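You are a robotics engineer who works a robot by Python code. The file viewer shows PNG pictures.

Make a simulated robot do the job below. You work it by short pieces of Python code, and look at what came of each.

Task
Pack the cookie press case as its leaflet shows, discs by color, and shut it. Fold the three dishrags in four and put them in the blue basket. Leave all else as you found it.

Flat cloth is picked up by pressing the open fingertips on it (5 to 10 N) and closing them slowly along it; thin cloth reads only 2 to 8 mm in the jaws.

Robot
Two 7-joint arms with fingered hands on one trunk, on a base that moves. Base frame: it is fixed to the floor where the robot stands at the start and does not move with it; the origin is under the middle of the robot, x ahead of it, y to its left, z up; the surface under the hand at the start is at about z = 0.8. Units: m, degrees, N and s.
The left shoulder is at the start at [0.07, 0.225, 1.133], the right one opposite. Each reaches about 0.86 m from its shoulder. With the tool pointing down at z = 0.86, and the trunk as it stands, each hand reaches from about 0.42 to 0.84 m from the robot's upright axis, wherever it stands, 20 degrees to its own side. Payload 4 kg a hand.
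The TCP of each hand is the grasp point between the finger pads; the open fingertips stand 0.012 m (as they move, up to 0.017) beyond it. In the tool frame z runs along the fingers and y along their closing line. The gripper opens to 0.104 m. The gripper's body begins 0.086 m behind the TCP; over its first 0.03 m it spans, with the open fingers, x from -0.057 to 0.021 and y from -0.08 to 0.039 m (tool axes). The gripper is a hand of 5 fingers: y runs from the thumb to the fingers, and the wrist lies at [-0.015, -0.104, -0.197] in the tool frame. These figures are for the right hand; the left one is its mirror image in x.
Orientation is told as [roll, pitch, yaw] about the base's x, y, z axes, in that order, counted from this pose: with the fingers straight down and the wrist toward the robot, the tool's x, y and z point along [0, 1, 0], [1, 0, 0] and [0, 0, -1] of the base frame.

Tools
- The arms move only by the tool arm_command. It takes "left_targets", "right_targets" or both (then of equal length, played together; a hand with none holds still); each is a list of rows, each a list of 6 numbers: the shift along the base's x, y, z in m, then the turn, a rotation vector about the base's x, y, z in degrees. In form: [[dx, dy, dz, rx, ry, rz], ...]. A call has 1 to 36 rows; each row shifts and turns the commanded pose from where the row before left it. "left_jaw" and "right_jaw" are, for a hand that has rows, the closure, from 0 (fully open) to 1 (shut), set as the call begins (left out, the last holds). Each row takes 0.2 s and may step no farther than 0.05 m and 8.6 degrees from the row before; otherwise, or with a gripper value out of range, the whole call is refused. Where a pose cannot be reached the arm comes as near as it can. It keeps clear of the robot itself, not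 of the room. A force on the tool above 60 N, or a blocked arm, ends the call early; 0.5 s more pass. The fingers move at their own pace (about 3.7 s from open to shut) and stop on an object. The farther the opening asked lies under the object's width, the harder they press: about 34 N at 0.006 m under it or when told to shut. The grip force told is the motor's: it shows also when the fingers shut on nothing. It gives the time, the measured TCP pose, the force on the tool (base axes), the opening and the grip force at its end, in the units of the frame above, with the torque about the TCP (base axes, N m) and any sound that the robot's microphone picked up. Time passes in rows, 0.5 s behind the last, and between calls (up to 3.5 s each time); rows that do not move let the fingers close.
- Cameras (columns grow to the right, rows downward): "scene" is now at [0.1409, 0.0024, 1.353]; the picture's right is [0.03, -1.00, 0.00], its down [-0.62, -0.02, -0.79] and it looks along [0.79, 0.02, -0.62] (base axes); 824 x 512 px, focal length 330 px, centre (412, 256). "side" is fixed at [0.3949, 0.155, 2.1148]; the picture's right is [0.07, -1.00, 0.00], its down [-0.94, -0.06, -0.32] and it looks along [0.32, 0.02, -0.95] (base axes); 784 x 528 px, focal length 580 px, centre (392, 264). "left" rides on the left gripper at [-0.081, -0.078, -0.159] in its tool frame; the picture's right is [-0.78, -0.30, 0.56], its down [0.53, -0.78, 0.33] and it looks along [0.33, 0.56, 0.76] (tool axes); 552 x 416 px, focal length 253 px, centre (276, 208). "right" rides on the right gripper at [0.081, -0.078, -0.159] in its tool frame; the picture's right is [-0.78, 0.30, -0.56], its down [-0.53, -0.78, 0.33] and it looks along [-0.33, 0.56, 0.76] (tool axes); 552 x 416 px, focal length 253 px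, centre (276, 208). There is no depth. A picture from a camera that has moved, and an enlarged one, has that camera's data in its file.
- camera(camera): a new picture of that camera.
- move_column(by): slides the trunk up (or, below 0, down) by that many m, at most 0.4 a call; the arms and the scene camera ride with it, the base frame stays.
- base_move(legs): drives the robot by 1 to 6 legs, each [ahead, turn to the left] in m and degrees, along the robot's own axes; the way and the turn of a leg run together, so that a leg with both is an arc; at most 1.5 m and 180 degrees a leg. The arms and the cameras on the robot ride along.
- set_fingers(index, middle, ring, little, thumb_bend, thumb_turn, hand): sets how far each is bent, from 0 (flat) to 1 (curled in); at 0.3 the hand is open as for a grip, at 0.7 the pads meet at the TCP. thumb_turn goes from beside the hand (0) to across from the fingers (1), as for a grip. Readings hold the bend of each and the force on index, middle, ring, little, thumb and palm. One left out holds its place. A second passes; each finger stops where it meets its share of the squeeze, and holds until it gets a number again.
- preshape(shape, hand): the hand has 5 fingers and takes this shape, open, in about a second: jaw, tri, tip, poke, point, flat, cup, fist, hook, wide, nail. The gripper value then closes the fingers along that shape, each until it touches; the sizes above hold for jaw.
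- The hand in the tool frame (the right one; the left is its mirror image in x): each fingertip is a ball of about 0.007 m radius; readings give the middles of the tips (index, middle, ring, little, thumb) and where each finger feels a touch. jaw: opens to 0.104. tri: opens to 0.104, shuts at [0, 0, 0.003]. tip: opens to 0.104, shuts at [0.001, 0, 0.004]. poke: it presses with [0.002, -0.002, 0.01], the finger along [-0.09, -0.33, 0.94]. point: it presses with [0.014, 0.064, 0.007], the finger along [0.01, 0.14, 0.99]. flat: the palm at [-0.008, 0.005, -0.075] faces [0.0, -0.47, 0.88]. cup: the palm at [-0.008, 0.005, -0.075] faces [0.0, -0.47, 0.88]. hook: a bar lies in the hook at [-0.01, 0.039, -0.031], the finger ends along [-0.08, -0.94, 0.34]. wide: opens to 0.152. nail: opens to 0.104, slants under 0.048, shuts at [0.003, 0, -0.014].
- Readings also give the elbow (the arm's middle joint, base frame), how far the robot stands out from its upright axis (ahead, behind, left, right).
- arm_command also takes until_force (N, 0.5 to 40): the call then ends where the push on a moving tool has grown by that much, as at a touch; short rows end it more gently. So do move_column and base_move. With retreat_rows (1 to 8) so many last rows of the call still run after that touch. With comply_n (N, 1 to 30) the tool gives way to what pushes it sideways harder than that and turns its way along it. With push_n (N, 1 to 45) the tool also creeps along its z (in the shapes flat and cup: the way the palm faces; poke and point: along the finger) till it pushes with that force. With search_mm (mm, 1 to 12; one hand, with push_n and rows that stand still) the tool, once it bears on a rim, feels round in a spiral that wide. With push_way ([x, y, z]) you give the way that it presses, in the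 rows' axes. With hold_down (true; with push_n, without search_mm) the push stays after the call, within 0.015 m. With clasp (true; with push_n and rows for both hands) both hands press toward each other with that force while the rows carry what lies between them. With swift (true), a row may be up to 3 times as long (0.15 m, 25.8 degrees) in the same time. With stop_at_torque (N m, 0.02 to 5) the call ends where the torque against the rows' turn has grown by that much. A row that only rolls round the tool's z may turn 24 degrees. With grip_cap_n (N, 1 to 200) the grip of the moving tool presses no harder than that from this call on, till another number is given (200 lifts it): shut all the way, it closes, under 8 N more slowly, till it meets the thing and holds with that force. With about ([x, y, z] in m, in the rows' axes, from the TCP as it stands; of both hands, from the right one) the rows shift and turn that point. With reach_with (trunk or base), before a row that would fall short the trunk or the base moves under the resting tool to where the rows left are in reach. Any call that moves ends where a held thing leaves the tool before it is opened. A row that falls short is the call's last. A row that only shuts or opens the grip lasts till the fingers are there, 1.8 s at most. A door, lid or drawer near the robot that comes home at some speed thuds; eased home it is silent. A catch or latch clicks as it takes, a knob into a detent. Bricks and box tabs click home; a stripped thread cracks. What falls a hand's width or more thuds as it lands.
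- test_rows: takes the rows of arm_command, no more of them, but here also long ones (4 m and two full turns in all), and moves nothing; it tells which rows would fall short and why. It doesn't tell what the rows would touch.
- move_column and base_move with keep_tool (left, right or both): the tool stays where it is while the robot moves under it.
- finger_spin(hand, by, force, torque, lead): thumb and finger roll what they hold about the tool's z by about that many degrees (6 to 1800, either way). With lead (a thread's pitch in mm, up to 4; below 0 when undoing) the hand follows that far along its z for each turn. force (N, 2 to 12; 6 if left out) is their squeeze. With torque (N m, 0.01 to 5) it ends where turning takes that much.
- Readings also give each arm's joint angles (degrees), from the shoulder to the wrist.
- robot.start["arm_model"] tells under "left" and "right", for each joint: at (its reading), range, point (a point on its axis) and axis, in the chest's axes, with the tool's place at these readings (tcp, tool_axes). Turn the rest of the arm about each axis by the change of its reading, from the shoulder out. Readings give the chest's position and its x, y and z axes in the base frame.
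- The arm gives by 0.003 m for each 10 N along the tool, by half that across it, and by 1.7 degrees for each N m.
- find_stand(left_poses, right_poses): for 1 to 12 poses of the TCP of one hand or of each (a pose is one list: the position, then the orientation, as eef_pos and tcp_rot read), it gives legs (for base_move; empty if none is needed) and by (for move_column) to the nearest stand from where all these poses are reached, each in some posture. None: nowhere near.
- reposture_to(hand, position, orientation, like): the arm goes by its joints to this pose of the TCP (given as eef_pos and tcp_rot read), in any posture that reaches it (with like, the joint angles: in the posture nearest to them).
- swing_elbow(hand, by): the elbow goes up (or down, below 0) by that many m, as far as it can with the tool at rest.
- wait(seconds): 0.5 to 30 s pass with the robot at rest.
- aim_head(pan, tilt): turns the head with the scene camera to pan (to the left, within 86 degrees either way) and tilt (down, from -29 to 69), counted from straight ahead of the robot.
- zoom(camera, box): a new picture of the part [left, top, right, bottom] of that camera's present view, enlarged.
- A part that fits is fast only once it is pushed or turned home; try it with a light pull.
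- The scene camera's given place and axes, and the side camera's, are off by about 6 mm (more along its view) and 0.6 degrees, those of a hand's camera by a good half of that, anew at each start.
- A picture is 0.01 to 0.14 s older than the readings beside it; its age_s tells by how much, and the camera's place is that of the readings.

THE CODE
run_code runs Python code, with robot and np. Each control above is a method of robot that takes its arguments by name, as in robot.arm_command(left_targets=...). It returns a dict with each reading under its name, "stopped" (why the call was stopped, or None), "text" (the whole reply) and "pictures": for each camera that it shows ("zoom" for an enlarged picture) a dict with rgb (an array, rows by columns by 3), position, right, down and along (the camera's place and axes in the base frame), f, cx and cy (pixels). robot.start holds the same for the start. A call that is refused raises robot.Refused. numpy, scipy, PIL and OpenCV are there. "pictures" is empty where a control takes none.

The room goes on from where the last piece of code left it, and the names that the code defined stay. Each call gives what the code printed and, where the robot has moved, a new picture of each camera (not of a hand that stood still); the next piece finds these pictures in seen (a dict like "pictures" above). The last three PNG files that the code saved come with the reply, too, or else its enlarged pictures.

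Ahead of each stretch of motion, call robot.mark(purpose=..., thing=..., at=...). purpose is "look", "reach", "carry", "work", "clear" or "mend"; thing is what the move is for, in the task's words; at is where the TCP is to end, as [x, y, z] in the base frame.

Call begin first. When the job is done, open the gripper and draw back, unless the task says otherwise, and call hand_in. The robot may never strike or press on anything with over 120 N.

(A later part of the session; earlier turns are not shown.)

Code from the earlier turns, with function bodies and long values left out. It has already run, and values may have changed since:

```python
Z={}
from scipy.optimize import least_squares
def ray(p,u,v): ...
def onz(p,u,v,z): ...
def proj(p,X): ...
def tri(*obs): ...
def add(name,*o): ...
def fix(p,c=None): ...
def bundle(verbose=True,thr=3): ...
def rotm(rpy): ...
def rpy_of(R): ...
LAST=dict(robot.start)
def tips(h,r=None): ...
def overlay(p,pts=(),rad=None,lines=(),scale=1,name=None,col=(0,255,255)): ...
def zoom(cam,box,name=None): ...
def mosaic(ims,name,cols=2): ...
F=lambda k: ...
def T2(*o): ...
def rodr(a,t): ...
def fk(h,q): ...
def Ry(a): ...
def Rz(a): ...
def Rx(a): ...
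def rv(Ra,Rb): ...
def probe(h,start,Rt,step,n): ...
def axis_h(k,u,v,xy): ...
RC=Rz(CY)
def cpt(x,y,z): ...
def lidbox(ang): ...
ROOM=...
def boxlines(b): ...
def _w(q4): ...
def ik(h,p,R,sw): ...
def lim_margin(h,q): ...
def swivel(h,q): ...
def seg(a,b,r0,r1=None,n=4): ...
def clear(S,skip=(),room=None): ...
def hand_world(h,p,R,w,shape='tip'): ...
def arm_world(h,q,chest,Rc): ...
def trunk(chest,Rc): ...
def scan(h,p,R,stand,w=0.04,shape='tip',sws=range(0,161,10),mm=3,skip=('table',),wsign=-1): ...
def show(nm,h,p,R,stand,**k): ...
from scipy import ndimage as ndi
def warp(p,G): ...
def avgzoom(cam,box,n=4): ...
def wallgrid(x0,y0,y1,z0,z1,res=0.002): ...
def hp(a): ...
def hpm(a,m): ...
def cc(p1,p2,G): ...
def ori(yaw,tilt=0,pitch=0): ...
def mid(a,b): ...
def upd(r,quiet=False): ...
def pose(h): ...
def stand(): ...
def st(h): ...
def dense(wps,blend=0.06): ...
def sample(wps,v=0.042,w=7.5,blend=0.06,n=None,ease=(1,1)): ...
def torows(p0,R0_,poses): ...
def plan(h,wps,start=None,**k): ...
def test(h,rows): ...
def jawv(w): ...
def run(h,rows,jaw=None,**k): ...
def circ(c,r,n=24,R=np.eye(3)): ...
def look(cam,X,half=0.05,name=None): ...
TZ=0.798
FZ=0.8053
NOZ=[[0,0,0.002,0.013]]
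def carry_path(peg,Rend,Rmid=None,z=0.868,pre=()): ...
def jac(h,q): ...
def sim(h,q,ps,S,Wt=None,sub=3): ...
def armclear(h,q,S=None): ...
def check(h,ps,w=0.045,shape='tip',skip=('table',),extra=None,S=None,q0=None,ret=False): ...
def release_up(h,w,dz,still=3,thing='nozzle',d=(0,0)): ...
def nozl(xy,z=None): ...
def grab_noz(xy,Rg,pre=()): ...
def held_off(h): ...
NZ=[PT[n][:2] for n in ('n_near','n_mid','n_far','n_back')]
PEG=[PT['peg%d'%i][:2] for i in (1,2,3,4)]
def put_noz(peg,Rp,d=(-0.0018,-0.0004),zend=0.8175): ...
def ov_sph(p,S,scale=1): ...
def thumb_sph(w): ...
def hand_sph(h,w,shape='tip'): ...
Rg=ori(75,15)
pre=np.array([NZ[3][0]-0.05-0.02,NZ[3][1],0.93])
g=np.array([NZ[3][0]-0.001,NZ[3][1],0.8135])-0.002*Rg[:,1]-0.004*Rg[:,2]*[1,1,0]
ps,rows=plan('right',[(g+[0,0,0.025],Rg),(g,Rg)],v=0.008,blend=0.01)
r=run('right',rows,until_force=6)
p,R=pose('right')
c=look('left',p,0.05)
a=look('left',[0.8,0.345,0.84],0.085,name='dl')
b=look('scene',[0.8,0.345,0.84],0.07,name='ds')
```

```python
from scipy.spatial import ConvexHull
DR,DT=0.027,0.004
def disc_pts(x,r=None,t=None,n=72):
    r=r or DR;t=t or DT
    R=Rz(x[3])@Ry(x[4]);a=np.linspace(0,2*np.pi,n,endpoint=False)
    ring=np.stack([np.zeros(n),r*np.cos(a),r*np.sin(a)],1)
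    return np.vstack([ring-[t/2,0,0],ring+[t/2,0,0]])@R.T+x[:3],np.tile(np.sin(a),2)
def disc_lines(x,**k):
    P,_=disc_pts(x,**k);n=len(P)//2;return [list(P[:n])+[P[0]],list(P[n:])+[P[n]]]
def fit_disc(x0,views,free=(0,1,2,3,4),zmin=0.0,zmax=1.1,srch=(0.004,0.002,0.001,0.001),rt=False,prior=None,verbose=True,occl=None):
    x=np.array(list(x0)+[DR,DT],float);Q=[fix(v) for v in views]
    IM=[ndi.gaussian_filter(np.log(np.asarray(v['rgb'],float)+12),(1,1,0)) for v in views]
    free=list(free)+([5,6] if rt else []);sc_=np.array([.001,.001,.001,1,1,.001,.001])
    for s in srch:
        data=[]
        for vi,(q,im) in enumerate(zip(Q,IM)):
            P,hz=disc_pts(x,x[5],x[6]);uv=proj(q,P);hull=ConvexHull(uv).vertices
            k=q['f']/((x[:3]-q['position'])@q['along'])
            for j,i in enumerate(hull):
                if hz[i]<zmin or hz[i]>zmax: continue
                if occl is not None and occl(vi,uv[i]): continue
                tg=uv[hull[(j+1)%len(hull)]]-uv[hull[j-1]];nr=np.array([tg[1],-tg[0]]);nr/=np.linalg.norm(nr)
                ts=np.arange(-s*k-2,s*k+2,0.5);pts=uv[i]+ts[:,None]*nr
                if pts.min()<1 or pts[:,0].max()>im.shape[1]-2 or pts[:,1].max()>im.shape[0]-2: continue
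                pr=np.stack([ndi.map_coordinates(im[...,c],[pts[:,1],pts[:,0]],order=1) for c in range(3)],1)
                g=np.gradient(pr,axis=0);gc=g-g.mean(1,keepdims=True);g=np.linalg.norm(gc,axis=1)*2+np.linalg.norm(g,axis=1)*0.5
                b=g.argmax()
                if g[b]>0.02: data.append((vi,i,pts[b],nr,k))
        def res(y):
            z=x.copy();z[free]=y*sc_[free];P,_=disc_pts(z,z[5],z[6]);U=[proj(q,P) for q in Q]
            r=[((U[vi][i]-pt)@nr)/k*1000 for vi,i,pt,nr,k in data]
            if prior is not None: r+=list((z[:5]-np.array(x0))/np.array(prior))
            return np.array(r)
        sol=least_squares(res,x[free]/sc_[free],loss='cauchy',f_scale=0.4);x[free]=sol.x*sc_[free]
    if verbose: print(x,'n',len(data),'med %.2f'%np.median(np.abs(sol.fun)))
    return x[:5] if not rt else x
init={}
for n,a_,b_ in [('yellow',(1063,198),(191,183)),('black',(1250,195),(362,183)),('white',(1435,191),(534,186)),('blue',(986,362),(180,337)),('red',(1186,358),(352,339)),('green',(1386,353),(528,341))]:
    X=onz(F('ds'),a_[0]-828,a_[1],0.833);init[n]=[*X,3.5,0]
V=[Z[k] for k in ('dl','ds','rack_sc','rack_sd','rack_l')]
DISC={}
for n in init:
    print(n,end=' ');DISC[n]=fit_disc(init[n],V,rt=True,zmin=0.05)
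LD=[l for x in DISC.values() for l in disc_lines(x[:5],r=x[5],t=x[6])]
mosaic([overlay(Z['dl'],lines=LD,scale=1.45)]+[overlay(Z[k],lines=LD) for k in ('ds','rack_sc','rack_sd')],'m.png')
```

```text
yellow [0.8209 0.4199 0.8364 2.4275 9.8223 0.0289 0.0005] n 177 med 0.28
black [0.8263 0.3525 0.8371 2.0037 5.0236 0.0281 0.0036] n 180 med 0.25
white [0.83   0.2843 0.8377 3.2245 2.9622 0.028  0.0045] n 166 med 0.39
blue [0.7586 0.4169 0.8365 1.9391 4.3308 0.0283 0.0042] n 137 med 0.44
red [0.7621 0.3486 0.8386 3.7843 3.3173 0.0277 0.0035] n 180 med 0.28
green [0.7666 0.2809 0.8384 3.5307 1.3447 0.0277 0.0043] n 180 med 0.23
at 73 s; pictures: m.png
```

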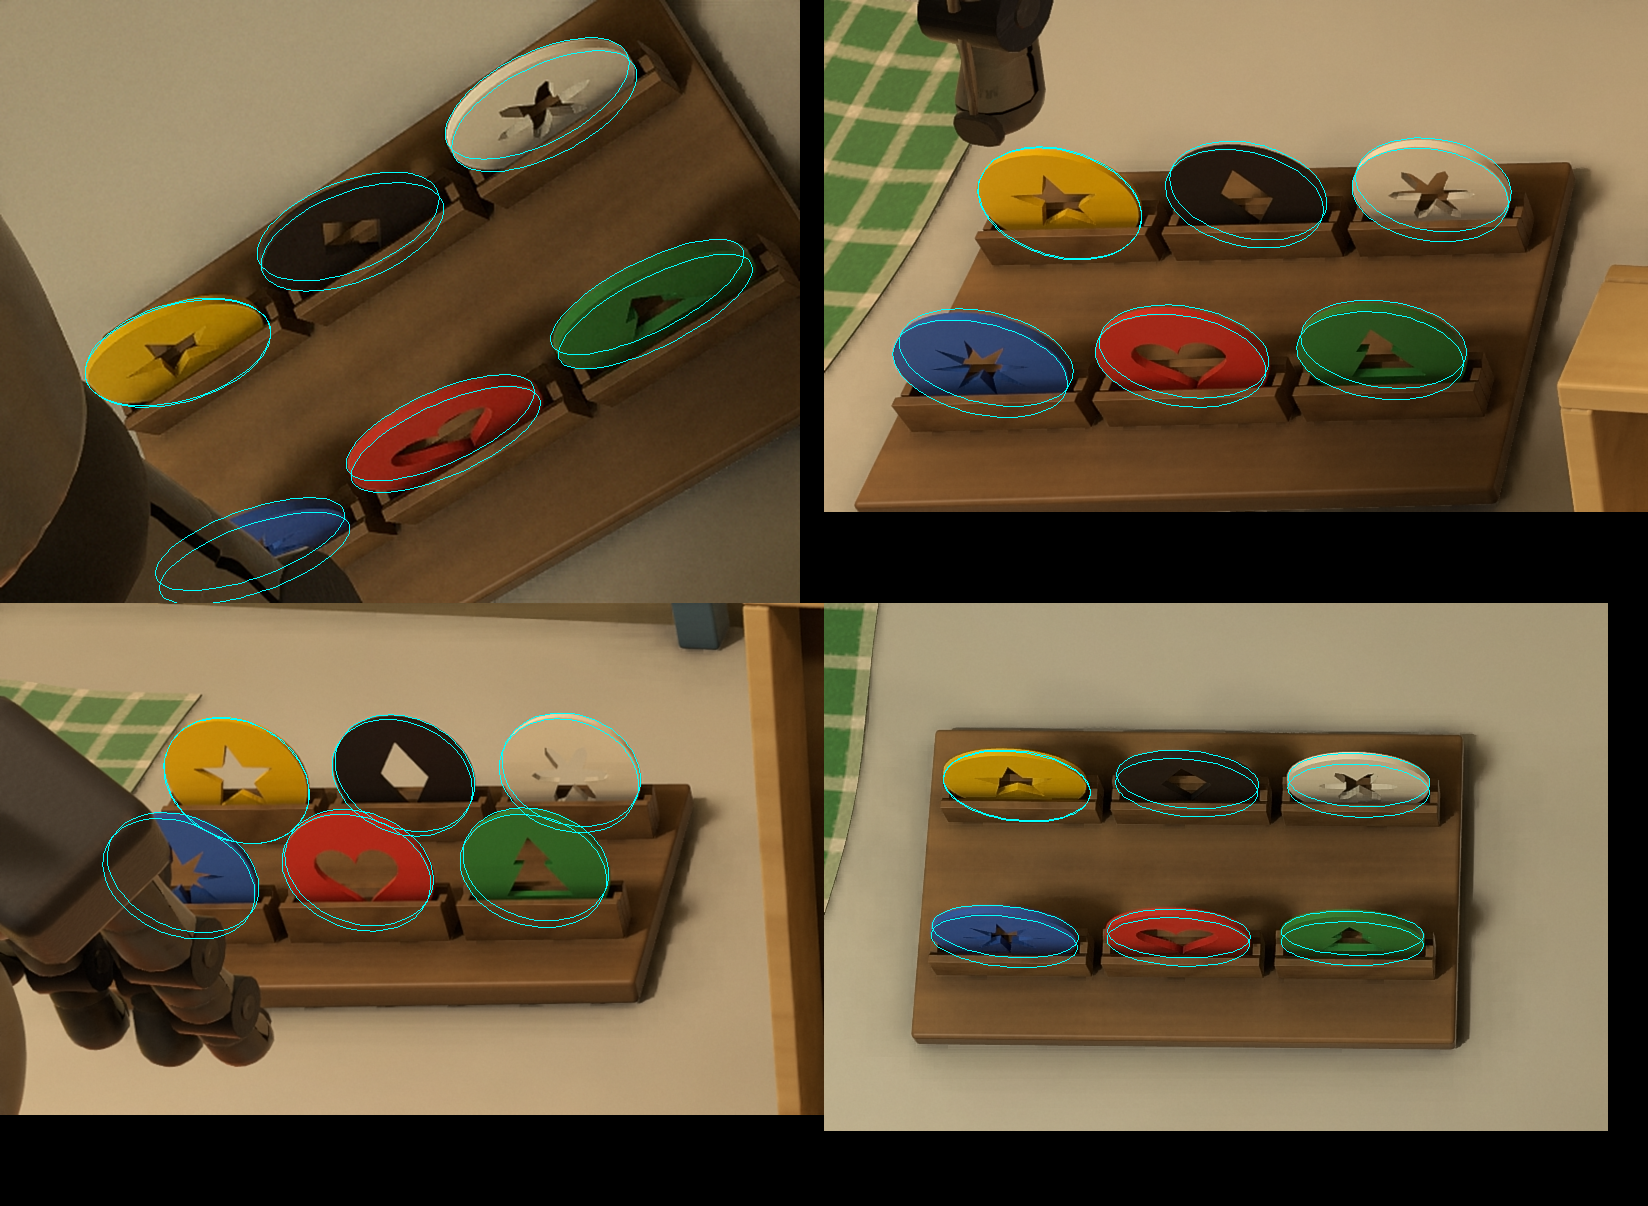

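```python
DR,DT=0.0277,0.0046
for n in init:
    x=DISC[n][:5].copy();x[2]=0.8385;x[3]=3.6;x[4]=0;x[0]+=0.001
    print(n,end=' ');DISC[n]=fit_disc(x,V,free=(0,1,2),zmin=0.05)
SLOT={k:mid(a,b) for k,a,b in (('blue','bluBL','bluBR'),('white','whtBL','whtBR'),('red','redBL','redBR'),('yellow','yelBL','yelBR'),('green','grnBL','grnBR'))}
SLOT['black']=2*SLOT['white']-SLOT['blue']
for k in SLOT: SLOT[k]=SLOT[k]-0.0072*RC[:,0];print(k,SLOT[k])
ROOM['rack']=(np.array([0.799,0.348,0.81]),Rz(3.6),np.array([0.06,0.104,0.017]))
for bx,cz in ((0.11,1.264),(0.13,1.264),(0.15,1.264),(0.11,1.2),(0.15,1.3)):
    S=[bx,0,0,cz];print('---',S)
    for n in ('yellow','white'): show(n,'left',DISC[n][:3]+[0,0,0.023],ori(3.6),S,w=0.025,sws=range(20,131,15))
    for n in ('green','red','black'):
        for z in (0.855,0.91): show('slot '+n+' %.2f'%z,'left',[*SLOT[n][:2],z],ori(-1.9),S,w=0.015,sws=range(20,131,15))
```

```text
yellow [0.8227 0.4204 0.8375 3.6    0.     0.0277 0.0046] n 178 med 0.35
black [0.828  0.3532 0.8372 3.6    0.     0.0277 0.0046] n 180 med 0.37
white [0.8311 0.2846 0.8381 3.6    0.     0.0277 0.0046] n 167 med 0.38
blue [0.76   0.4178 0.8363 3.6    0.     0.0277 0.0046] n 137 med 0.57
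red [0.7629 0.3489 0.8384 3.6    0.     0.0277 0.0046] n 180 med 0.42
green [0.767  0.281  0.8383 3.6    0.     0.0277 0.0046] n 180 med 0.25
blue [0.4811 0.1047 0.8233]
white [0.4792 0.0366 0.8233]
red [0.4293 0.1065 0.8233]
yellow [0.4269 0.0384 0.8233]
green [ 0.4245 -0.0299  0.8233]
black [ 0.4773 -0.0315  0.8232]
--- [0.11, 0, 0, 1.264]
yellow hand (0.022, 'rack', 25) self 0.5165 20:109 35:109 50:109 65:109 80:109 95:109 110:109 125:109 q4=43
white hand (0.0226, 'rack', 25) self 0.4679 20:101 35:101 50:101 65:101 80:101 95:101 110:101 125:101 q4=54
slot green 0.85 hand (0.0216, 'cF', 25) self 0.04 20:31 35:40 50:40 65:40 80:40 95:40 110:40 125:40 q4=122
slot green 0.91 hand (0.068, 'cF', 25) self 0.0391 20:20 65:39 80:39 95:39 110:39 125:39 q4=128
slot red 0.85 hand (0.0217, 'cF', 25) self 0.0446 20:23 35:33 50:40 65:44 80:44 95:44 110:44 q4=136
slot red 0.91 hand (0.0681, 'cF', 25) self 0.0438  
slot black 0.85 hand (0.0634, 'cF', 27) self 0.0924 20:55 35:73 50:92 65:92 80:92 95:92 110:92 125:92 q4=116
slot black 0.91 hand (0.0934, 'lid', 3) self 0.0919 20:48 35:73 50:92 65:92 80:92 95:92 110:92 125:92 q4=122
--- [0.13, 0, 0, 1.264]
yellow hand (0.022, 'rack', 25) self 0.4981 20:109 35:109 50:109 65:109 80:109 95:109 110:109 125:109 q4=52
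white hand (0.0226, 'rack', 25) self 0.4488 20:101 35:101 50:101 65:101 80:101 95:101 110:101 125:101 q4=62
slot green 0.85 hand (0.0216, 'cF', 25) self 0.0203 20:17 35:20 50:20 65:20 80:20 95:20 110:20 125:20 q4=123
slot green 0.91 hand (0.068, 'cF', 25) self 0.0191 80:19 95:19 110:19 125:19 q4=130
slot red 0.85 hand (0.0217, 'cF', 25) self 0.0249 20:10 35:17 50:24 65:24 80:24 95:24 110:24 q4=138
slot red 0.91 hand (0.0681, 'cF', 25) self 0.0238  
slot black 0.85 hand (0.0634, 'cF', 27) self 0.0725 20:47 35:64 50:72 65:72 80:72 95:72 110:72 125:72 q4=118
slot black 0.91 hand (0.0934, 'lid', 3) self 0.0719 20:38 35:62 50:72 65:72 80:72 95:72 110:72 125:72 q4=125
--- [0.15, 0, 0, 1.264]
yellow hand (0.022, 'rack', 25) self 0.4795 20:109 35:109 50:109 65:109 80:109 95:109 110:109 125:109 q4=59
white hand (0.0226, 'rack', 25) self 0.4299 20:101 35:101 50:101 65:101 80:101 95:101 110:101 125:101 q4=69
slot green 0.85 hand (0.0216, 'cF', 25) self 0.0008 20:0 35:0 50:0 65:0 80:0 95:0 110:0 q4=125
slot green 0.91 hand (0.068, 'cF', 25) self -0.0009 80:-1 95:-1 110:-1 125:-1 q4=131
slot red 0.85 hand (0.0217, 'cF', 25) self 0.0054 20:-4 35:2 50:5 65:5 80:5 95:5 q4=140
slot red 0.91 hand (0.0681, 'cF', 25) self 0.0038  
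slot black 0.85 hand (0.0634, 'cF', 27) self 0.0527 20:38 35:51 50:52 65:52 80:52 95:52 110:52 125:52 q4=120
slot black 0.91 hand (0.0934, 'lid', 3) self 0.0519 20:27 65:52 80:52 95:52 110:52 125:52 q4=127
--- [0.11, 0, 0, 1.2]
yellow hand (0.022, 'rack', 25) self 0.5157 20:109 35:109 50:109 65:109 80:109 95:109 110:109 125:109 q4=52
white hand (0.0226, 'rack', 25) self 0.4678 20:101 35:101 50:101 65:101 80:101 95:101 110:101 125:101 q4=62
slot green 0.85 hand (0.0216, 'cF', 25) self 0.0391 80:39 95:39 110:39 125:39 q4=129
slot green 0.91 hand (0.068, 'cF', 25) self 0.0391 95:39 110:39 125:39 q4=133
slot red 0.85 hand (0.0217, 'cF', 25) self 0.0438  
slot red 0.91 hand (0.0681, 'cF', 25) self 0.0438  
slot black 0.85 hand (0.0634, 'cF', 27) self 0.0919 20:48 35:71 50:92 65:92 80:92 95:92 110:92 125:92 q4=123
slot black 0.91 hand (0.0934, 'lid', 3) self 0.0919 80:92 95:92 110:92 125:92 q4=127
--- [0.15, 0, 0, 1.3]
yellow hand (0.022, 'rack', 25) self 0.4832 20:109 35:109 50:109 65:109 80:109 95:109 110:109 125:109 q4=53
white hand (0.0226, 'rack', 25) self 0.4317 20:101 35:101 50:101 65:101 80:101 95:101 110:101 125:101 q4=64
slot green 0.85 hand (0.0216, 'cF', 25) self 0.0212 20:21 35:21 50:21 65:21 80:21 95:21 110:21 q4=120
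slot green 0.91 hand (0.068, 'cF', 25) self -0.0009 20:-4 65:-1 80:-1 95:-1 110:-1 q4=127
slot red 0.85 hand (0.0217, 'cF', 25) self 0.0244 20:18 35:21 50:24 65:24 80:24 95:24 q4=134
slot red 0.91 hand (0.0681, 'cF', 25) self 0.0038  
slot black 0.85 hand (0.0634, 'cF', 27) self 0.0635 20:51 35:62 50:63 65:63 80:63 95:63 110:63 125:63 q4=115
slot black 0.91 hand (0.0934, 'lid', 3) self 0.0519 20:33 35:49 50:52 65:52 80:52 95:52 110:52 125:52 q4=123
at 73 s; pictures: none, as the robot has not moved
```

```python
p,R=pose('right');Rp=ori(12,15)
ps,rows=plan('right',[(p+[0,0,0.085],Rg),([0.90,-0.125,1.03],ori(62,15)),([0.78,-0.075,1.115],ori(40,15))],blend=[0,0.03,0.08,0])
q=check('right',ps,w=0.025,extra=NOZ)
S2=stand();S2[0]=0.10
ps2=sample([(ps[-1][0]-[0.18,0,0],ps[-1][1]),([0.545,-0.05,1.09],ori(28,15)),([PEG[3][0]-0.002,PEG[3][1],0.93],Rp),([PEG[3][0]-0.002,PEG[3][1],0.86],Rp)],blend=0.05)
check('right',ps2,w=0.025,S=S2,q0=q,extra=NOZ)
if test('right',rows):
    robot.mark(purpose="carry",thing="nozzle",at=[*PEG[3],0.821])
    r=run('right',rows)
    upd(robot.base_move(legs=[[-0.18,0]]));st('right')
    ps,rows=plan('right',[([0.545,-0.05,1.09],ori(28,15)),([PEG[3][0]-0.002,PEG[3][1],0.93],Rp),([PEG[3][0]-0.002,PEG[3][1],0.86],Rp)],blend=0.05)
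    check('right',ps,w=0.025,extra=NOZ)
    if test('right',rows):
        run('right',rows);p,R=pose('right')
        a=look('right',p-[0,0,0.005],0.04);b=look('scene',p-[0,0,0.005],0.05);c=look('left',p,0.05)
        mosaic([overlay(x,lines=nozl(p[:2],p[2]-0.0155)+[circ([*g,0.8202],0.004) for g in PEG],scale=s) for x,s in ((a,1.4),(b,1),(c,1.4))],'m.png')
```

```text
right 11 rows; hand (0.0116, 'wall', 21, 1) arm (0.0579, 'lid', 11, 0) self (0.2009, 10) lim (22, 'j6', 10) err 0.0000 end sw 66 [71.0, 33.0, -60.0, 121.0, 52.0, -93.0, 30.0]
right 9 rows; hand (0.0306, 'cB', 0, 8) arm (0.1754, 'cR', 12, 8) self (0.1384, 8) lim (9, 'j6', 3) err 0.0000 end sw 65 [49.0, 23.0, -89.0, 114.0, 10.0, -95.0, 70.0]
test: every row is in reach
right p [0.7796, -0.0746, 1.1148] rot [-15.2, 0.0, 39.9] F [-0.8, -1.1, -0.8] w 0.0186 g 12.4 ff [10.2, 0.1, 0.0, 0.0, 10.2, 0.0] 
   q [72.3, 33.7, -61.1, 121.7, 52.2, -92.4, 30.4] sw 67 t 75.8 stand [0.2805, 0.0003, -0.3, 1.2636]
right p [0.5989, -0.0737, 1.1143] rot [-15.1, 0.2, 40.1] F [0.1, 1.1, -1.8] w 0.0186 g 12.2 ff [10.3, 0.0, 0.0, 0.0, 10.4, 0.1] 
   q [72.4, 33.6, -61.1, 121.5, 52.4, -92.3, 30.2] sw 67 t 77.9 stand [0.0996, 0.0002, -0.1, 1.2636]
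right 9 rows; hand (0.0306, 'cB', 0, 8) arm (0.1771, 'cR', 12, 8) self (0.1398, 8) lim (9, 'j6', 3) err 0.0000 end sw 66 [50.0, 24.0, -89.0, 114.0, 10.0, -95.0, 71.0]
test: every row is in reach
right p [0.5283, -0.0432, 0.86] rot [-15.4, -0.1, 12.0] F [-1.3, 0.2, -1.7] w 0.0186 g 11.7 ff [10.3, 0.1, 0.0, 0.1, 10.2, 0.0] 
   q [49.5, 23.5, -89.6, 114.3, 10.1, -95.5, 70.9] sw 66 t 80.2 stand [0.0984, 0.0001, -0.1, 1.2645]
at 80 s; pictures: scene, right, left, side, m.png
```

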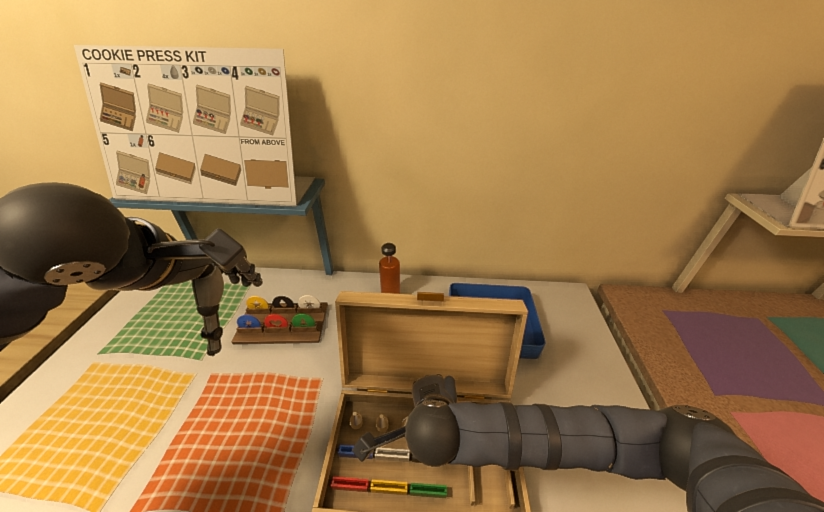

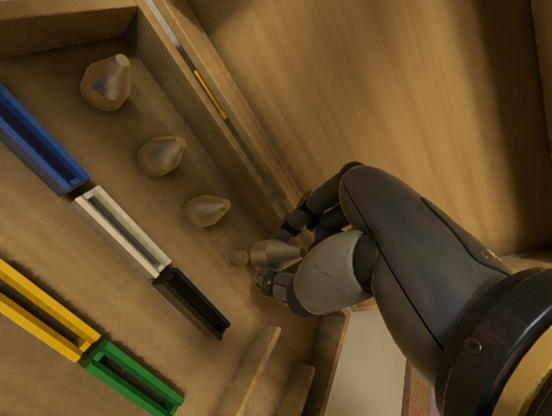

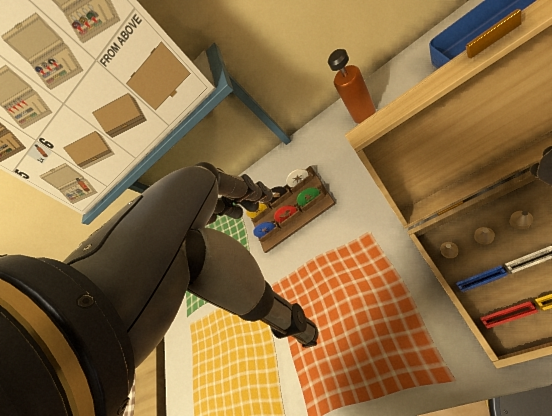

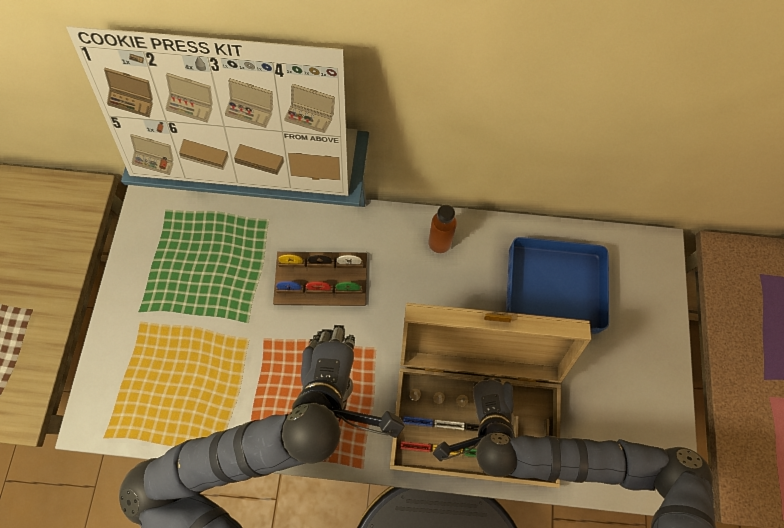

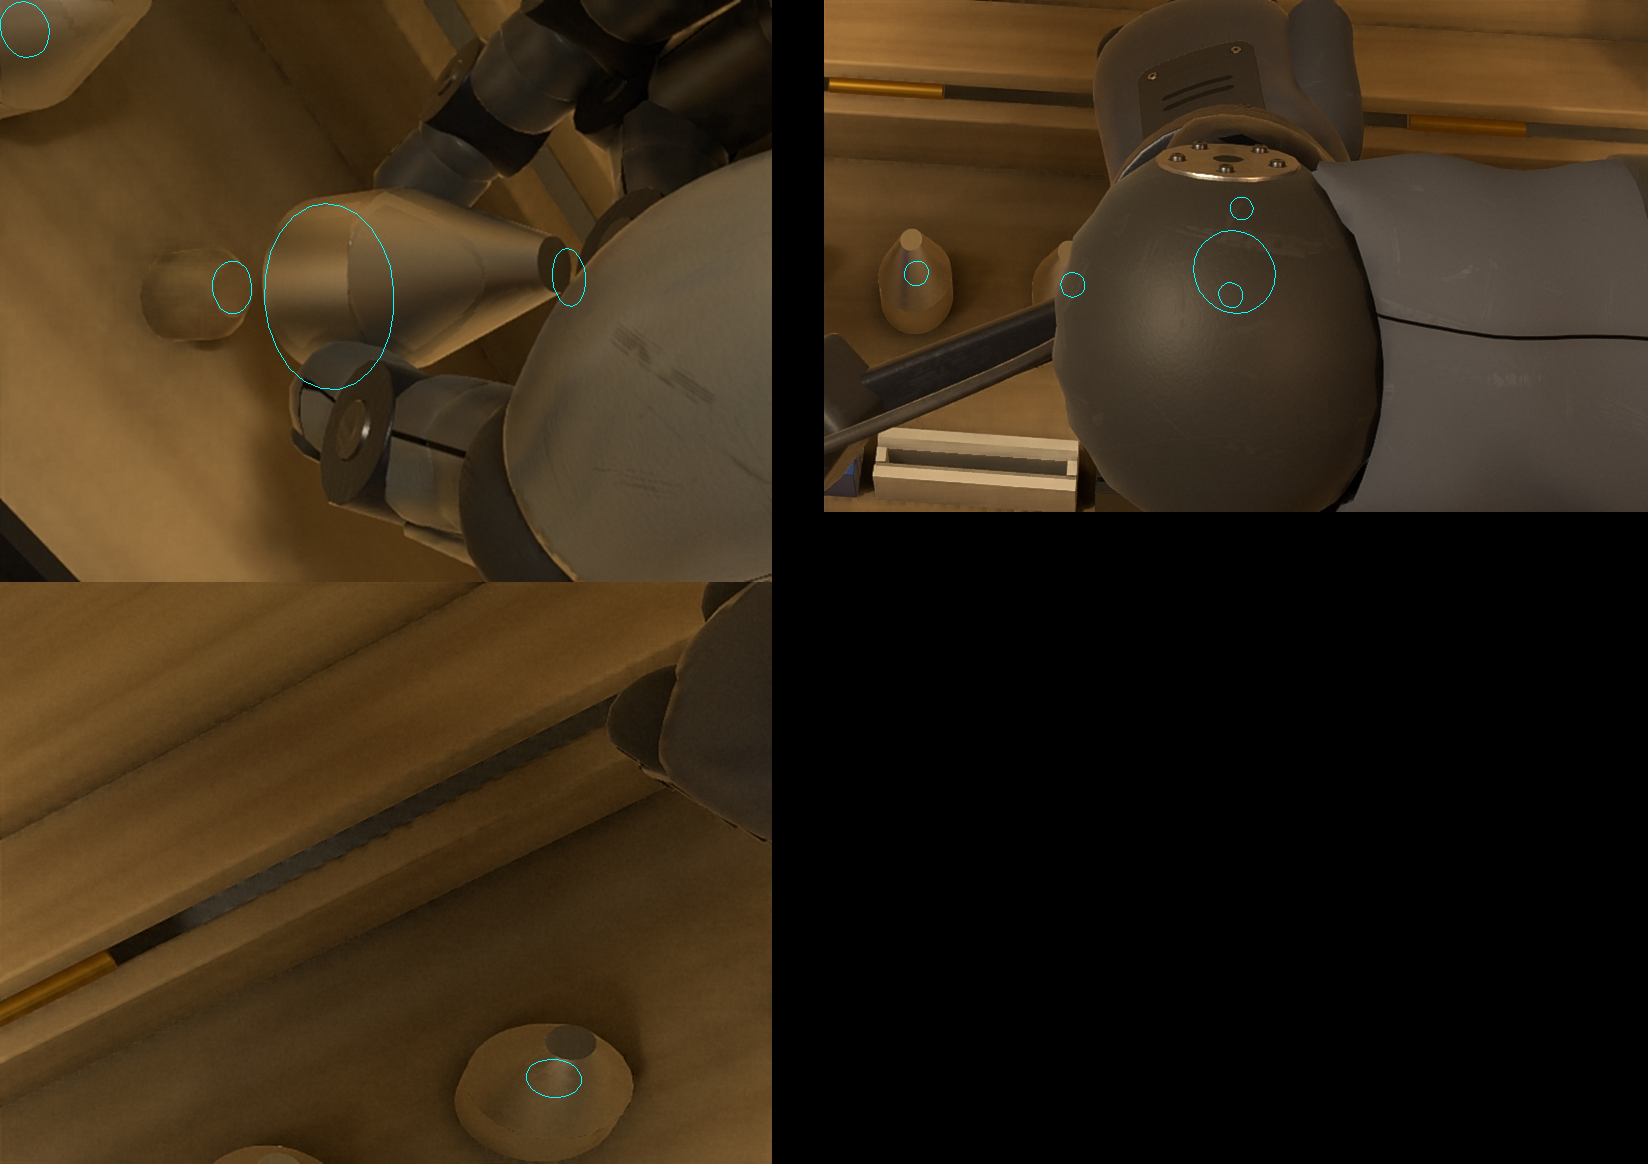

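```python
if put_noz(PEG[3],Rp,d=(-0.0015,-0.0008),zend=0.819):
    p,R=pose('right')
    ps,rows=plan('right',[(p+[0,0,0.07],R),([0.50,-0.2,0.93],ori(8,8)),([0.48,-0.37,0.95],ori(0))],blend=[0,0.03,0.08,0])
    check('right',ps,w=0.042)
    if test('right',rows):
        robot.mark(purpose="clear",thing="nozzle",at=[0.48,-0.37,0.95])
        run('right',[[0]*6]*4+rows,jaw=jawv(0.042))
        a=look('scene',[0.5,0.035,0.82],0.075,name='s9');b=look('side',[0.49,0.035,0.82],0.09,name='d9')
        mosaic([overlay(x,lines=[l for g in PEG for l in nozl(g,FZ)]) for x in (a,b)],'m.png')
```

```text
STOPPED: stopped in row 9 (right hand): the force on the tool changed by as much as was asked; the commanded pose now lies on the row's line, as far along as the tool got
right p [0.5307, -0.0439, 0.8215] rot [-14.7, -0.1, 12.0] F [-0.1, 0.7, 0.7] w 0.0192 g 12.5 ff [11.0, 0.0, 0.0, 0.1, 10.8, 0.1] 
   q [46.3, 23.5, -90.9, 109.1, 6.6, -89.7, 71.9] sw 66 t 83.1 stand [0.0983, 0.0001, -0.1, 1.2645]
right 12 rows; hand (0.0125, 'cB', 1, 0) arm (0.1563, 'cF', 17, 0) self (0.1315, 4) lim (4, 'j4', 7) err 0.0000 end sw 109 [47.0, 97.0, -77.0, 134.0, 35.0, -42.0, 64.0]
test: every row is in reach
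right p [0.4804, -0.3709, 0.9493] rot [-0.3, 0.4, 0.0] F [1.2, 2.2, -1.1] w 0.0435 g 0.1 ff [0.0, 0.0, 0.0, 0.0, 0.0, 0.0] 
   q [43.3, 97.3, -74.0, 133.8, 35.1, -41.9, 64.3] sw 110 t 87.7 stand [0.0985, -0.0, -0.1, 1.2653]
at 88 s; pictures: scene, right, side, m.png
```

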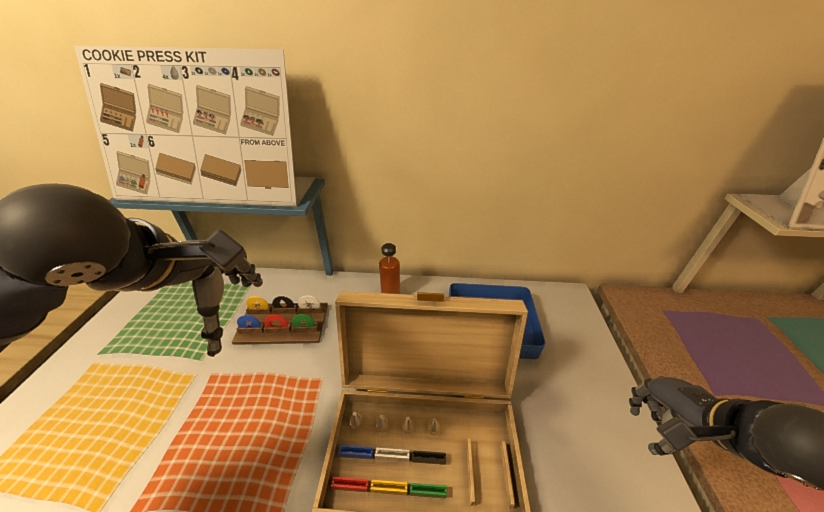

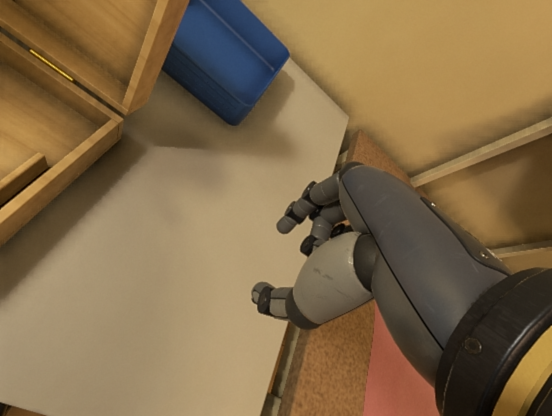

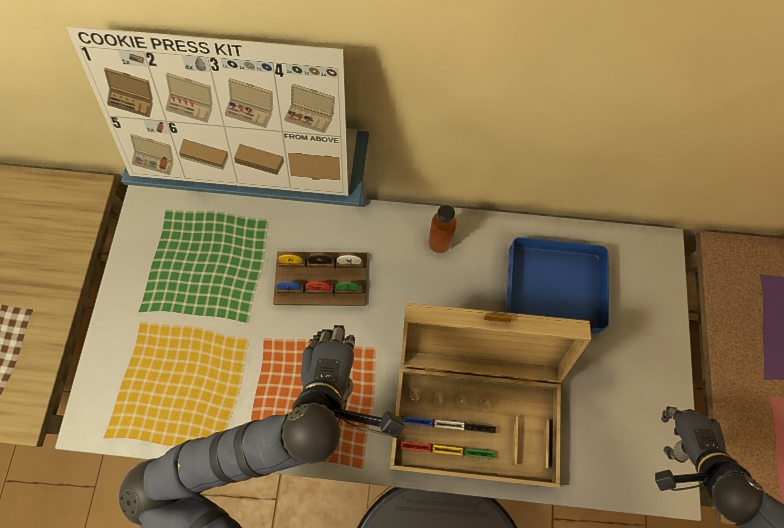

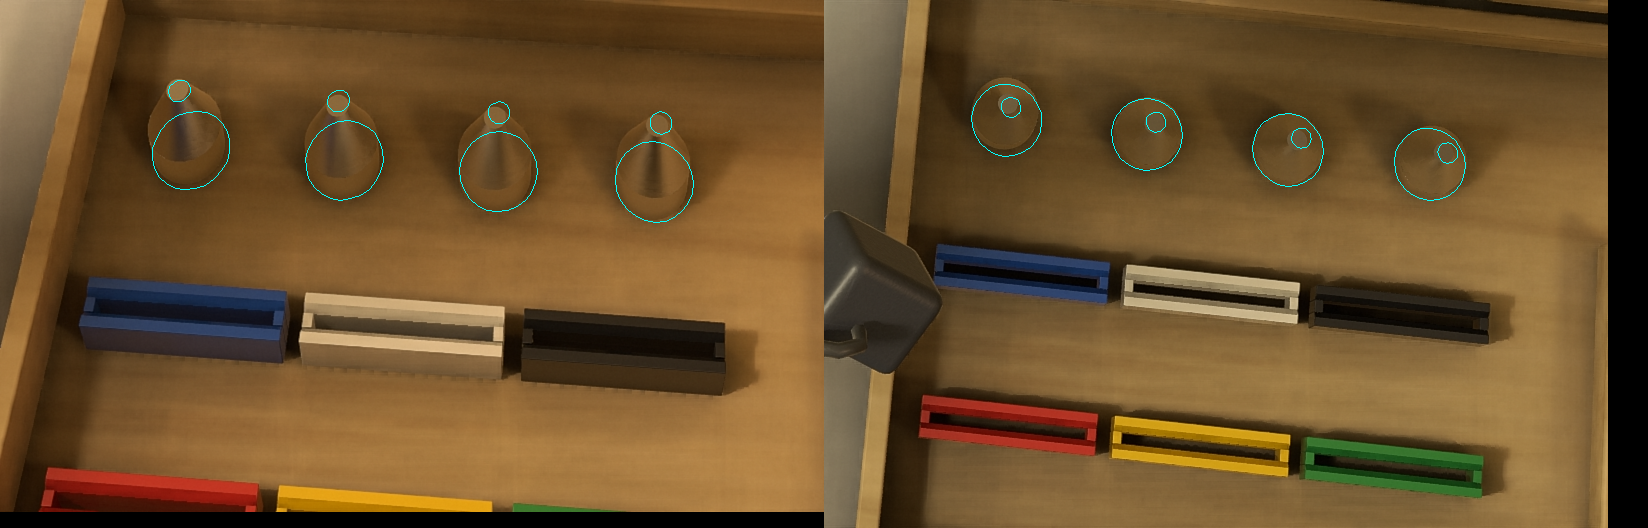

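```python
for n in DISC: DISC[n]=np.array(DISC[n]);DISC[n][2]=0.8382
for k,(n,u,v) in enumerate([('whtBL',305,293),('whtBR',504,307),('bluBL',88,277),('bluBR',287,292),('blkBR',725,323)]): add(n,('s9',u,v))
RD=ori(3.6,-10);PH=0.0205
def disc_grip(n): return DISC[n][:3]+[0,0,PH]-RD@np.array([0,0.001,0.0035])
robot.mark(purpose="reach",thing="black disc",at=disc_grip('black').tolist())
upd(robot.preshape(shape='tip',hand='left'))
g=disc_grip('black')
ps,rows=plan('left',[([0.72,0.32,1.0],ori(2,-6)),(g+[0,0,0.075],RD),(g+[0,0,0.03],RD)],blend=[0,0.1,0.03,0],v=0.036)
check('left',ps,w=0.06)
if test('left',rows):
    run('left',[*rows,[0]*6],jaw=jawv(0.026));print(LAST['left_fingertips'])
    a=look('left',DISC['black'][:3]+[0,0,0.02],0.05,name='l10');b=look('scene',DISC['black'][:3]+[0,0,0.02],0.05)
    LD=[l for x in DISC.values() for l in disc_lines(x)]
    mosaic([overlay(x,tips('left')[[0,4]],0.007,lines=LD,scale=s) for x,s in((a,1.4),(b,1))],'m.png')
```

```text
left 14 rows; hand (0.0431, 'shelf', 39, 10) arm (0.0999, 'shelf', 17, 12) self (0.192, 0) lim (7, 'j4', 0) err 0.0000 end sw 60 [56.0, 31.0, -51.0, 53.0, 34.0, -55.0, 20.0]
test: every row is in reach
left p [0.8273, 0.3525, 0.892] rot [9.9, 0.2, 3.7] F [0.4, 0.4, 1.1] w 0.0253 g 0.1 ff [0.0, 0.1, 0.1, 0.0, 0.0, 0.0] 
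   q [56.4, 30.3, -50.4, 52.2, 33.8, -55.2, 20.1] sw 59 t 92.7 stand [0.0984, -0.0, -0.1, 1.2652]
[[0.0001, 0.0203, 0.0039], [0.0094, -0.0039, -0.0472], [0.0254, -0.0071, -0.0552], [0.0367, -0.0074, -0.0617], [-0.0003, -0.0217, 0.0027]]
at 93 s; pictures: scene, left, side, m.png
```

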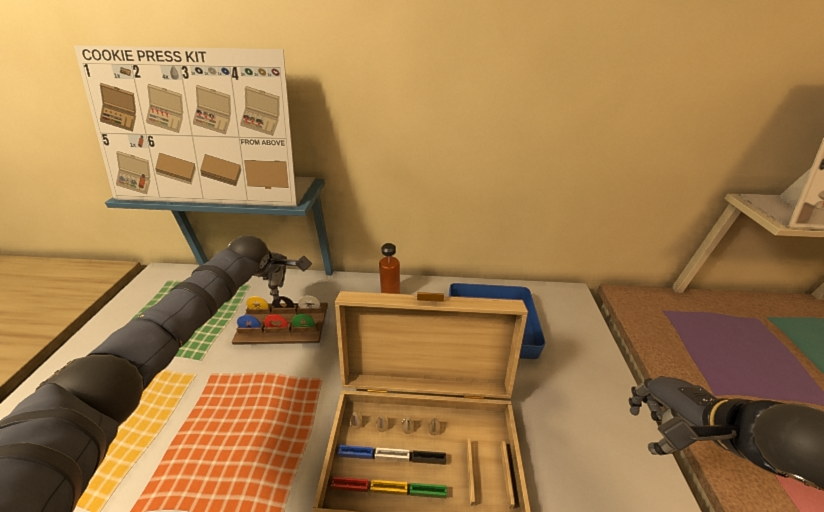

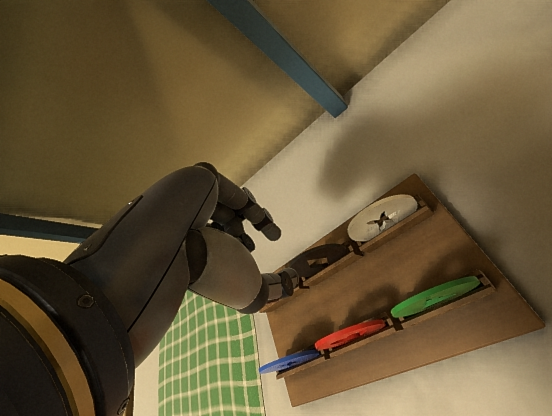

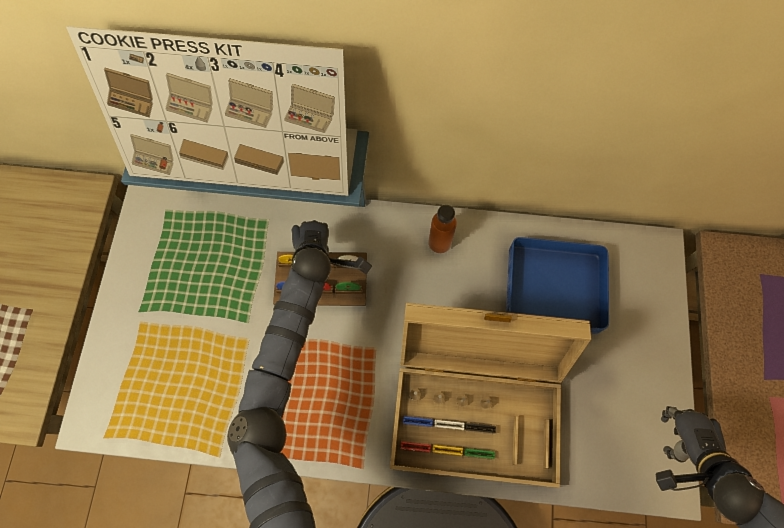

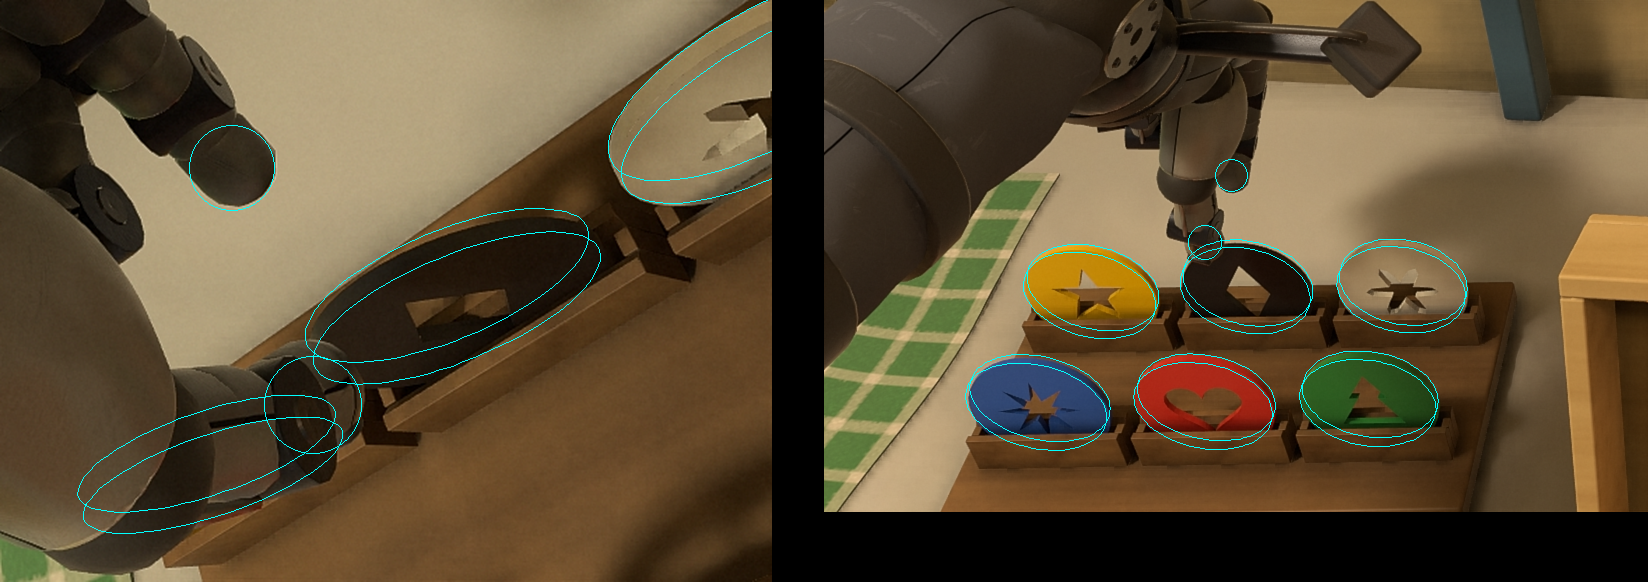

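```python
w=zoom('left',[255,170,500,385],'l10w')
for n in ('black','white','green','red','blue'):
    print(n,DISC[n][:2],end=' ');DISC[n]=fit_disc(DISC[n],[w],free=(0,1),zmin=0.05,srch=(0.002,0.001,0.001))
DISC['yellow'][0]=DISC['black'][0]-0.0043
g=disc_grip('black')
ps,rows=plan('left',[(g+[0,0,0.015],RD),(g,RD)],v=0.012)
run('left',rows)
run('left',[[0]*6]*5,jaw=1.0,grip_cap_n=12);print(LAST['left_touch'],LAST['left_fingertips'])
a=look('left',DISC['black'][:3]+[0,0,0.008],0.04,name='l11');b=look('scene',DISC['black'][:3]+[0,0,0.02],0.05)
mosaic([overlay(x,tips('left')[[0,4]],0.007,lines=disc_lines(DISC['black']),scale=s) for x,s in((a,1.4),(b,1))],'m.png')
```

```text
black [0.828  0.3532] [0.8275 0.3554 0.8382 3.6    0.     0.0277 0.0046] n 35 med 0.32
white [0.8311 0.2846] [0.8311 0.2849 0.8382 3.6    0.     0.0277 0.0046] n 36 med 0.17
green [0.767 0.281] [0.7671 0.2806 0.8382 3.6    0.     0.0277 0.0046] n 36 med 0.18
red [0.7629 0.3489] [0.7632 0.3488 0.8382 3.6    0.     0.0277 0.0046] n 36 med 0.18
blue [0.76   0.4178] [0.7591 0.4155 0.8382 3.6    0.     0.0277 0.0046] n 36 med 0.23
left p [0.827, 0.3548, 0.8622] rot [10.3, -0.3, 3.7] F [-0.7, 2.0, -0.4] w 0.0253 g 0.0 ff [0.0, 0.0, 0.0, 0.0, 0.0, 0.0] 
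   q [54.8, 28.6, -50.7, 48.1, 32.2, -50.7, 20.1] sw 59 t 94.1 stand [0.0986, -0.0, -0.1, 1.2652]
left p [0.827, 0.3552, 0.8627] rot [10.4, -0.3, 3.8] F [-0.3, 2.4, 0.5] w 0.0 g 12.1 ff [13.1, 0.0, 0.0, 0.0, 13.2, 0.1] 
   q [54.8, 28.6, -50.7, 48.2, 32.1, -50.8, 20.2] sw 59 t 96.6 stand [0.0984, -0.0, -0.1, 1.2652]
[[-0.0039, -0.0008, 0.0046], None, None, None, [-0.0009, -0.0027, 0.0047]] [[-0.0044, 0.0039, 0.0042], [0.0085, -0.0034, -0.0581], [0.0253, -0.0065, -0.0639], [0.0369, -0.0057, -0.0704], [-0.0008, -0.0087, 0.0031]]
at 97 s; pictures: scene, left, side, m.png
```

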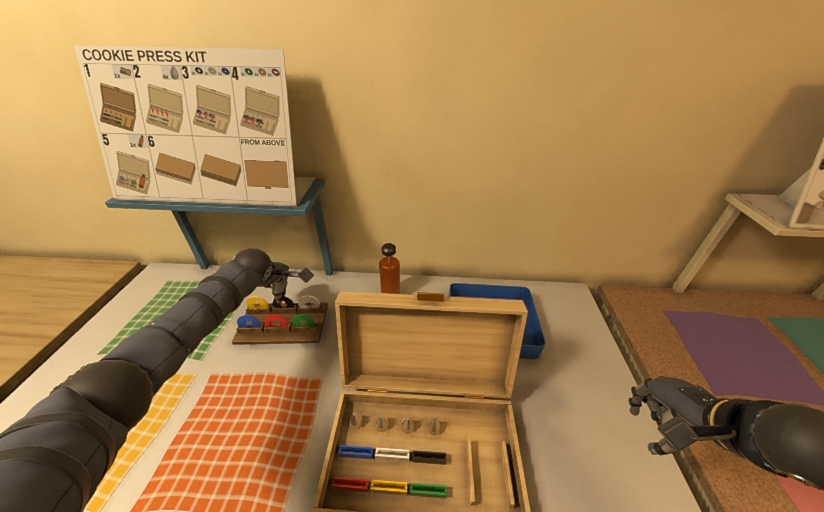

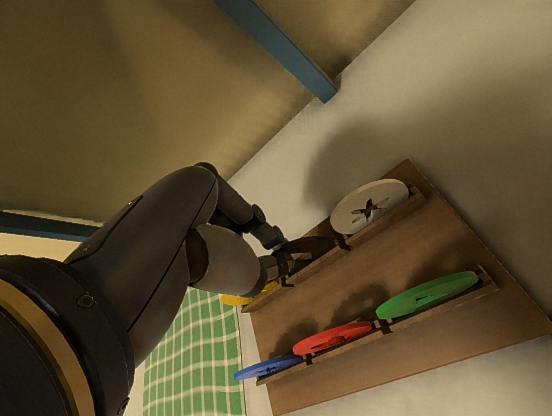

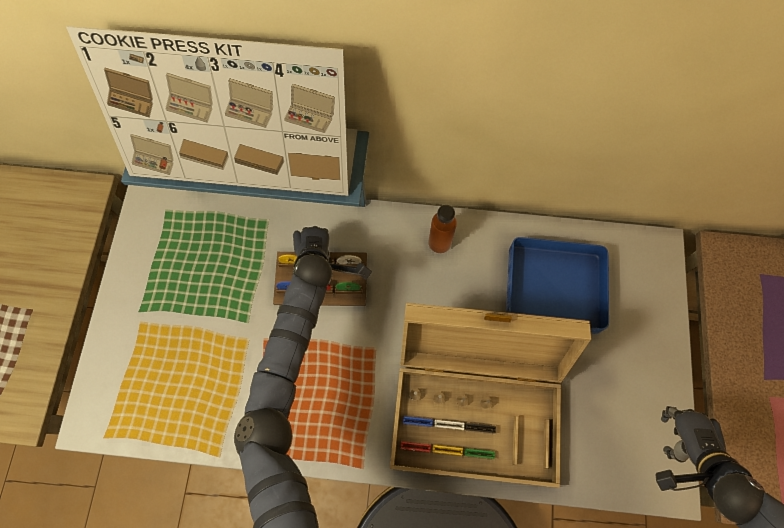

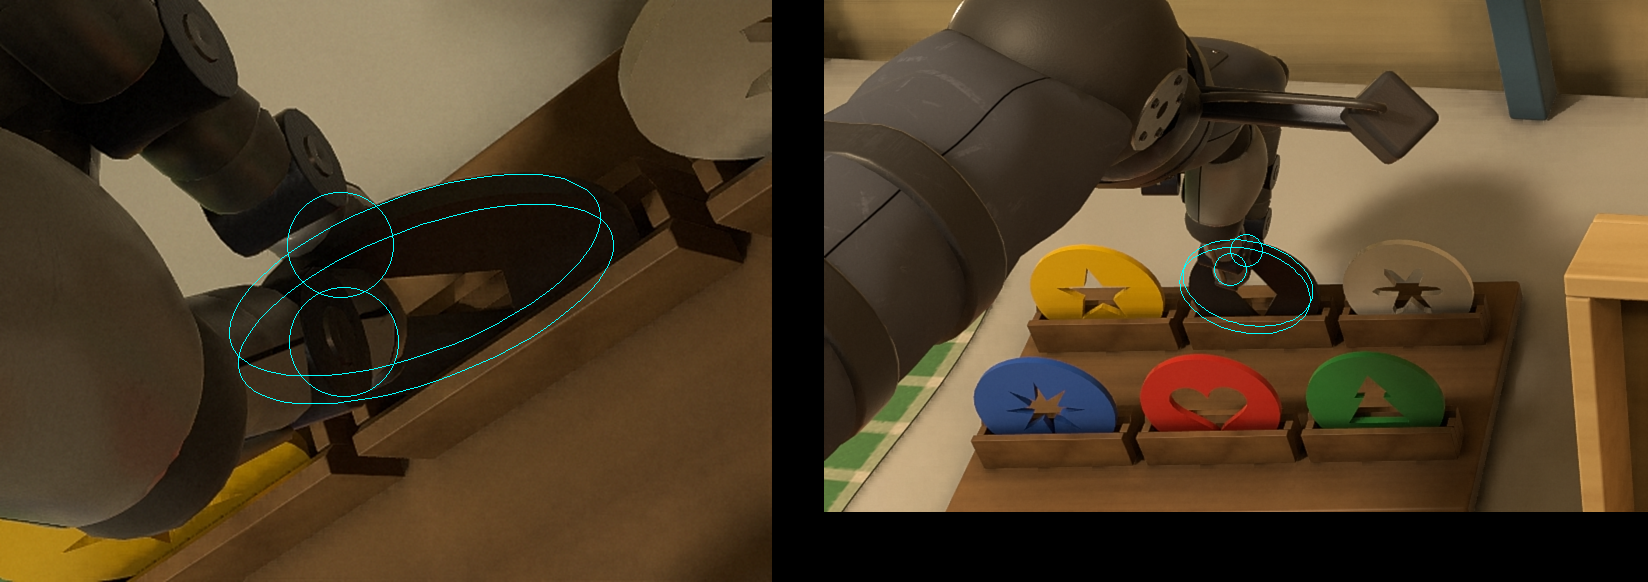

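```python
robot.mark(purpose="carry",thing="black disc",at=[*SLOT['black'][:2],0.857])
p,R=pose('left')
ps,rows=plan('left',[(p+[0,0,0.035],RD),(p+[-0.015,0,0.075],RD)],v=0.018,blend=0.02)
run('left',rows);print(LAST['left_touch'],LAST['left_fingertips'])
p1,R1=pose('left');x0=np.array([*(np.array([0.8275,0.3527,0.8382])+p1-p),3.6,0])
a=look('left',x0[:3]+[0,0,0.005],0.04,name='l12');b=look('scene',x0[:3]+[0,0,0.02],0.05,name='s12');c=look('side',x0[:3],0.05,name='d12')
mosaic([overlay(x,tips('left')[[0,4]],0.007,lines=disc_lines(x0),scale=s) for x,s in((a,1.4),(b,1),(c,1))],'m.png')
```

```text
left p [0.8117, 0.3545, 0.937] rot [9.5, 0.2, 3.3] F [-0.7, -0.7, -2.7] w 0.0 g 11.7 ff [12.9, 0.0, 0.0, 0.1, 12.9, 0.0] 
   q [57.2, 35.9, -50.5, 63.2, 36.3, -62.2, 22.2] sw 61 t 98.3 stand [0.0985, -0.0, -0.1, 1.265]
[[-0.0032, 0.0004, 0.004], None, None, None, [-0.0032, -0.0024, 0.0042]] [[-0.0045, 0.0043, 0.0038], [0.0085, -0.0034, -0.0581], [0.0252, -0.0039, -0.0659], [0.0366, -0.0066, -0.0717], [-0.0008, -0.0087, 0.0031]]
at 98 s; pictures: scene, left, side, m.png
```

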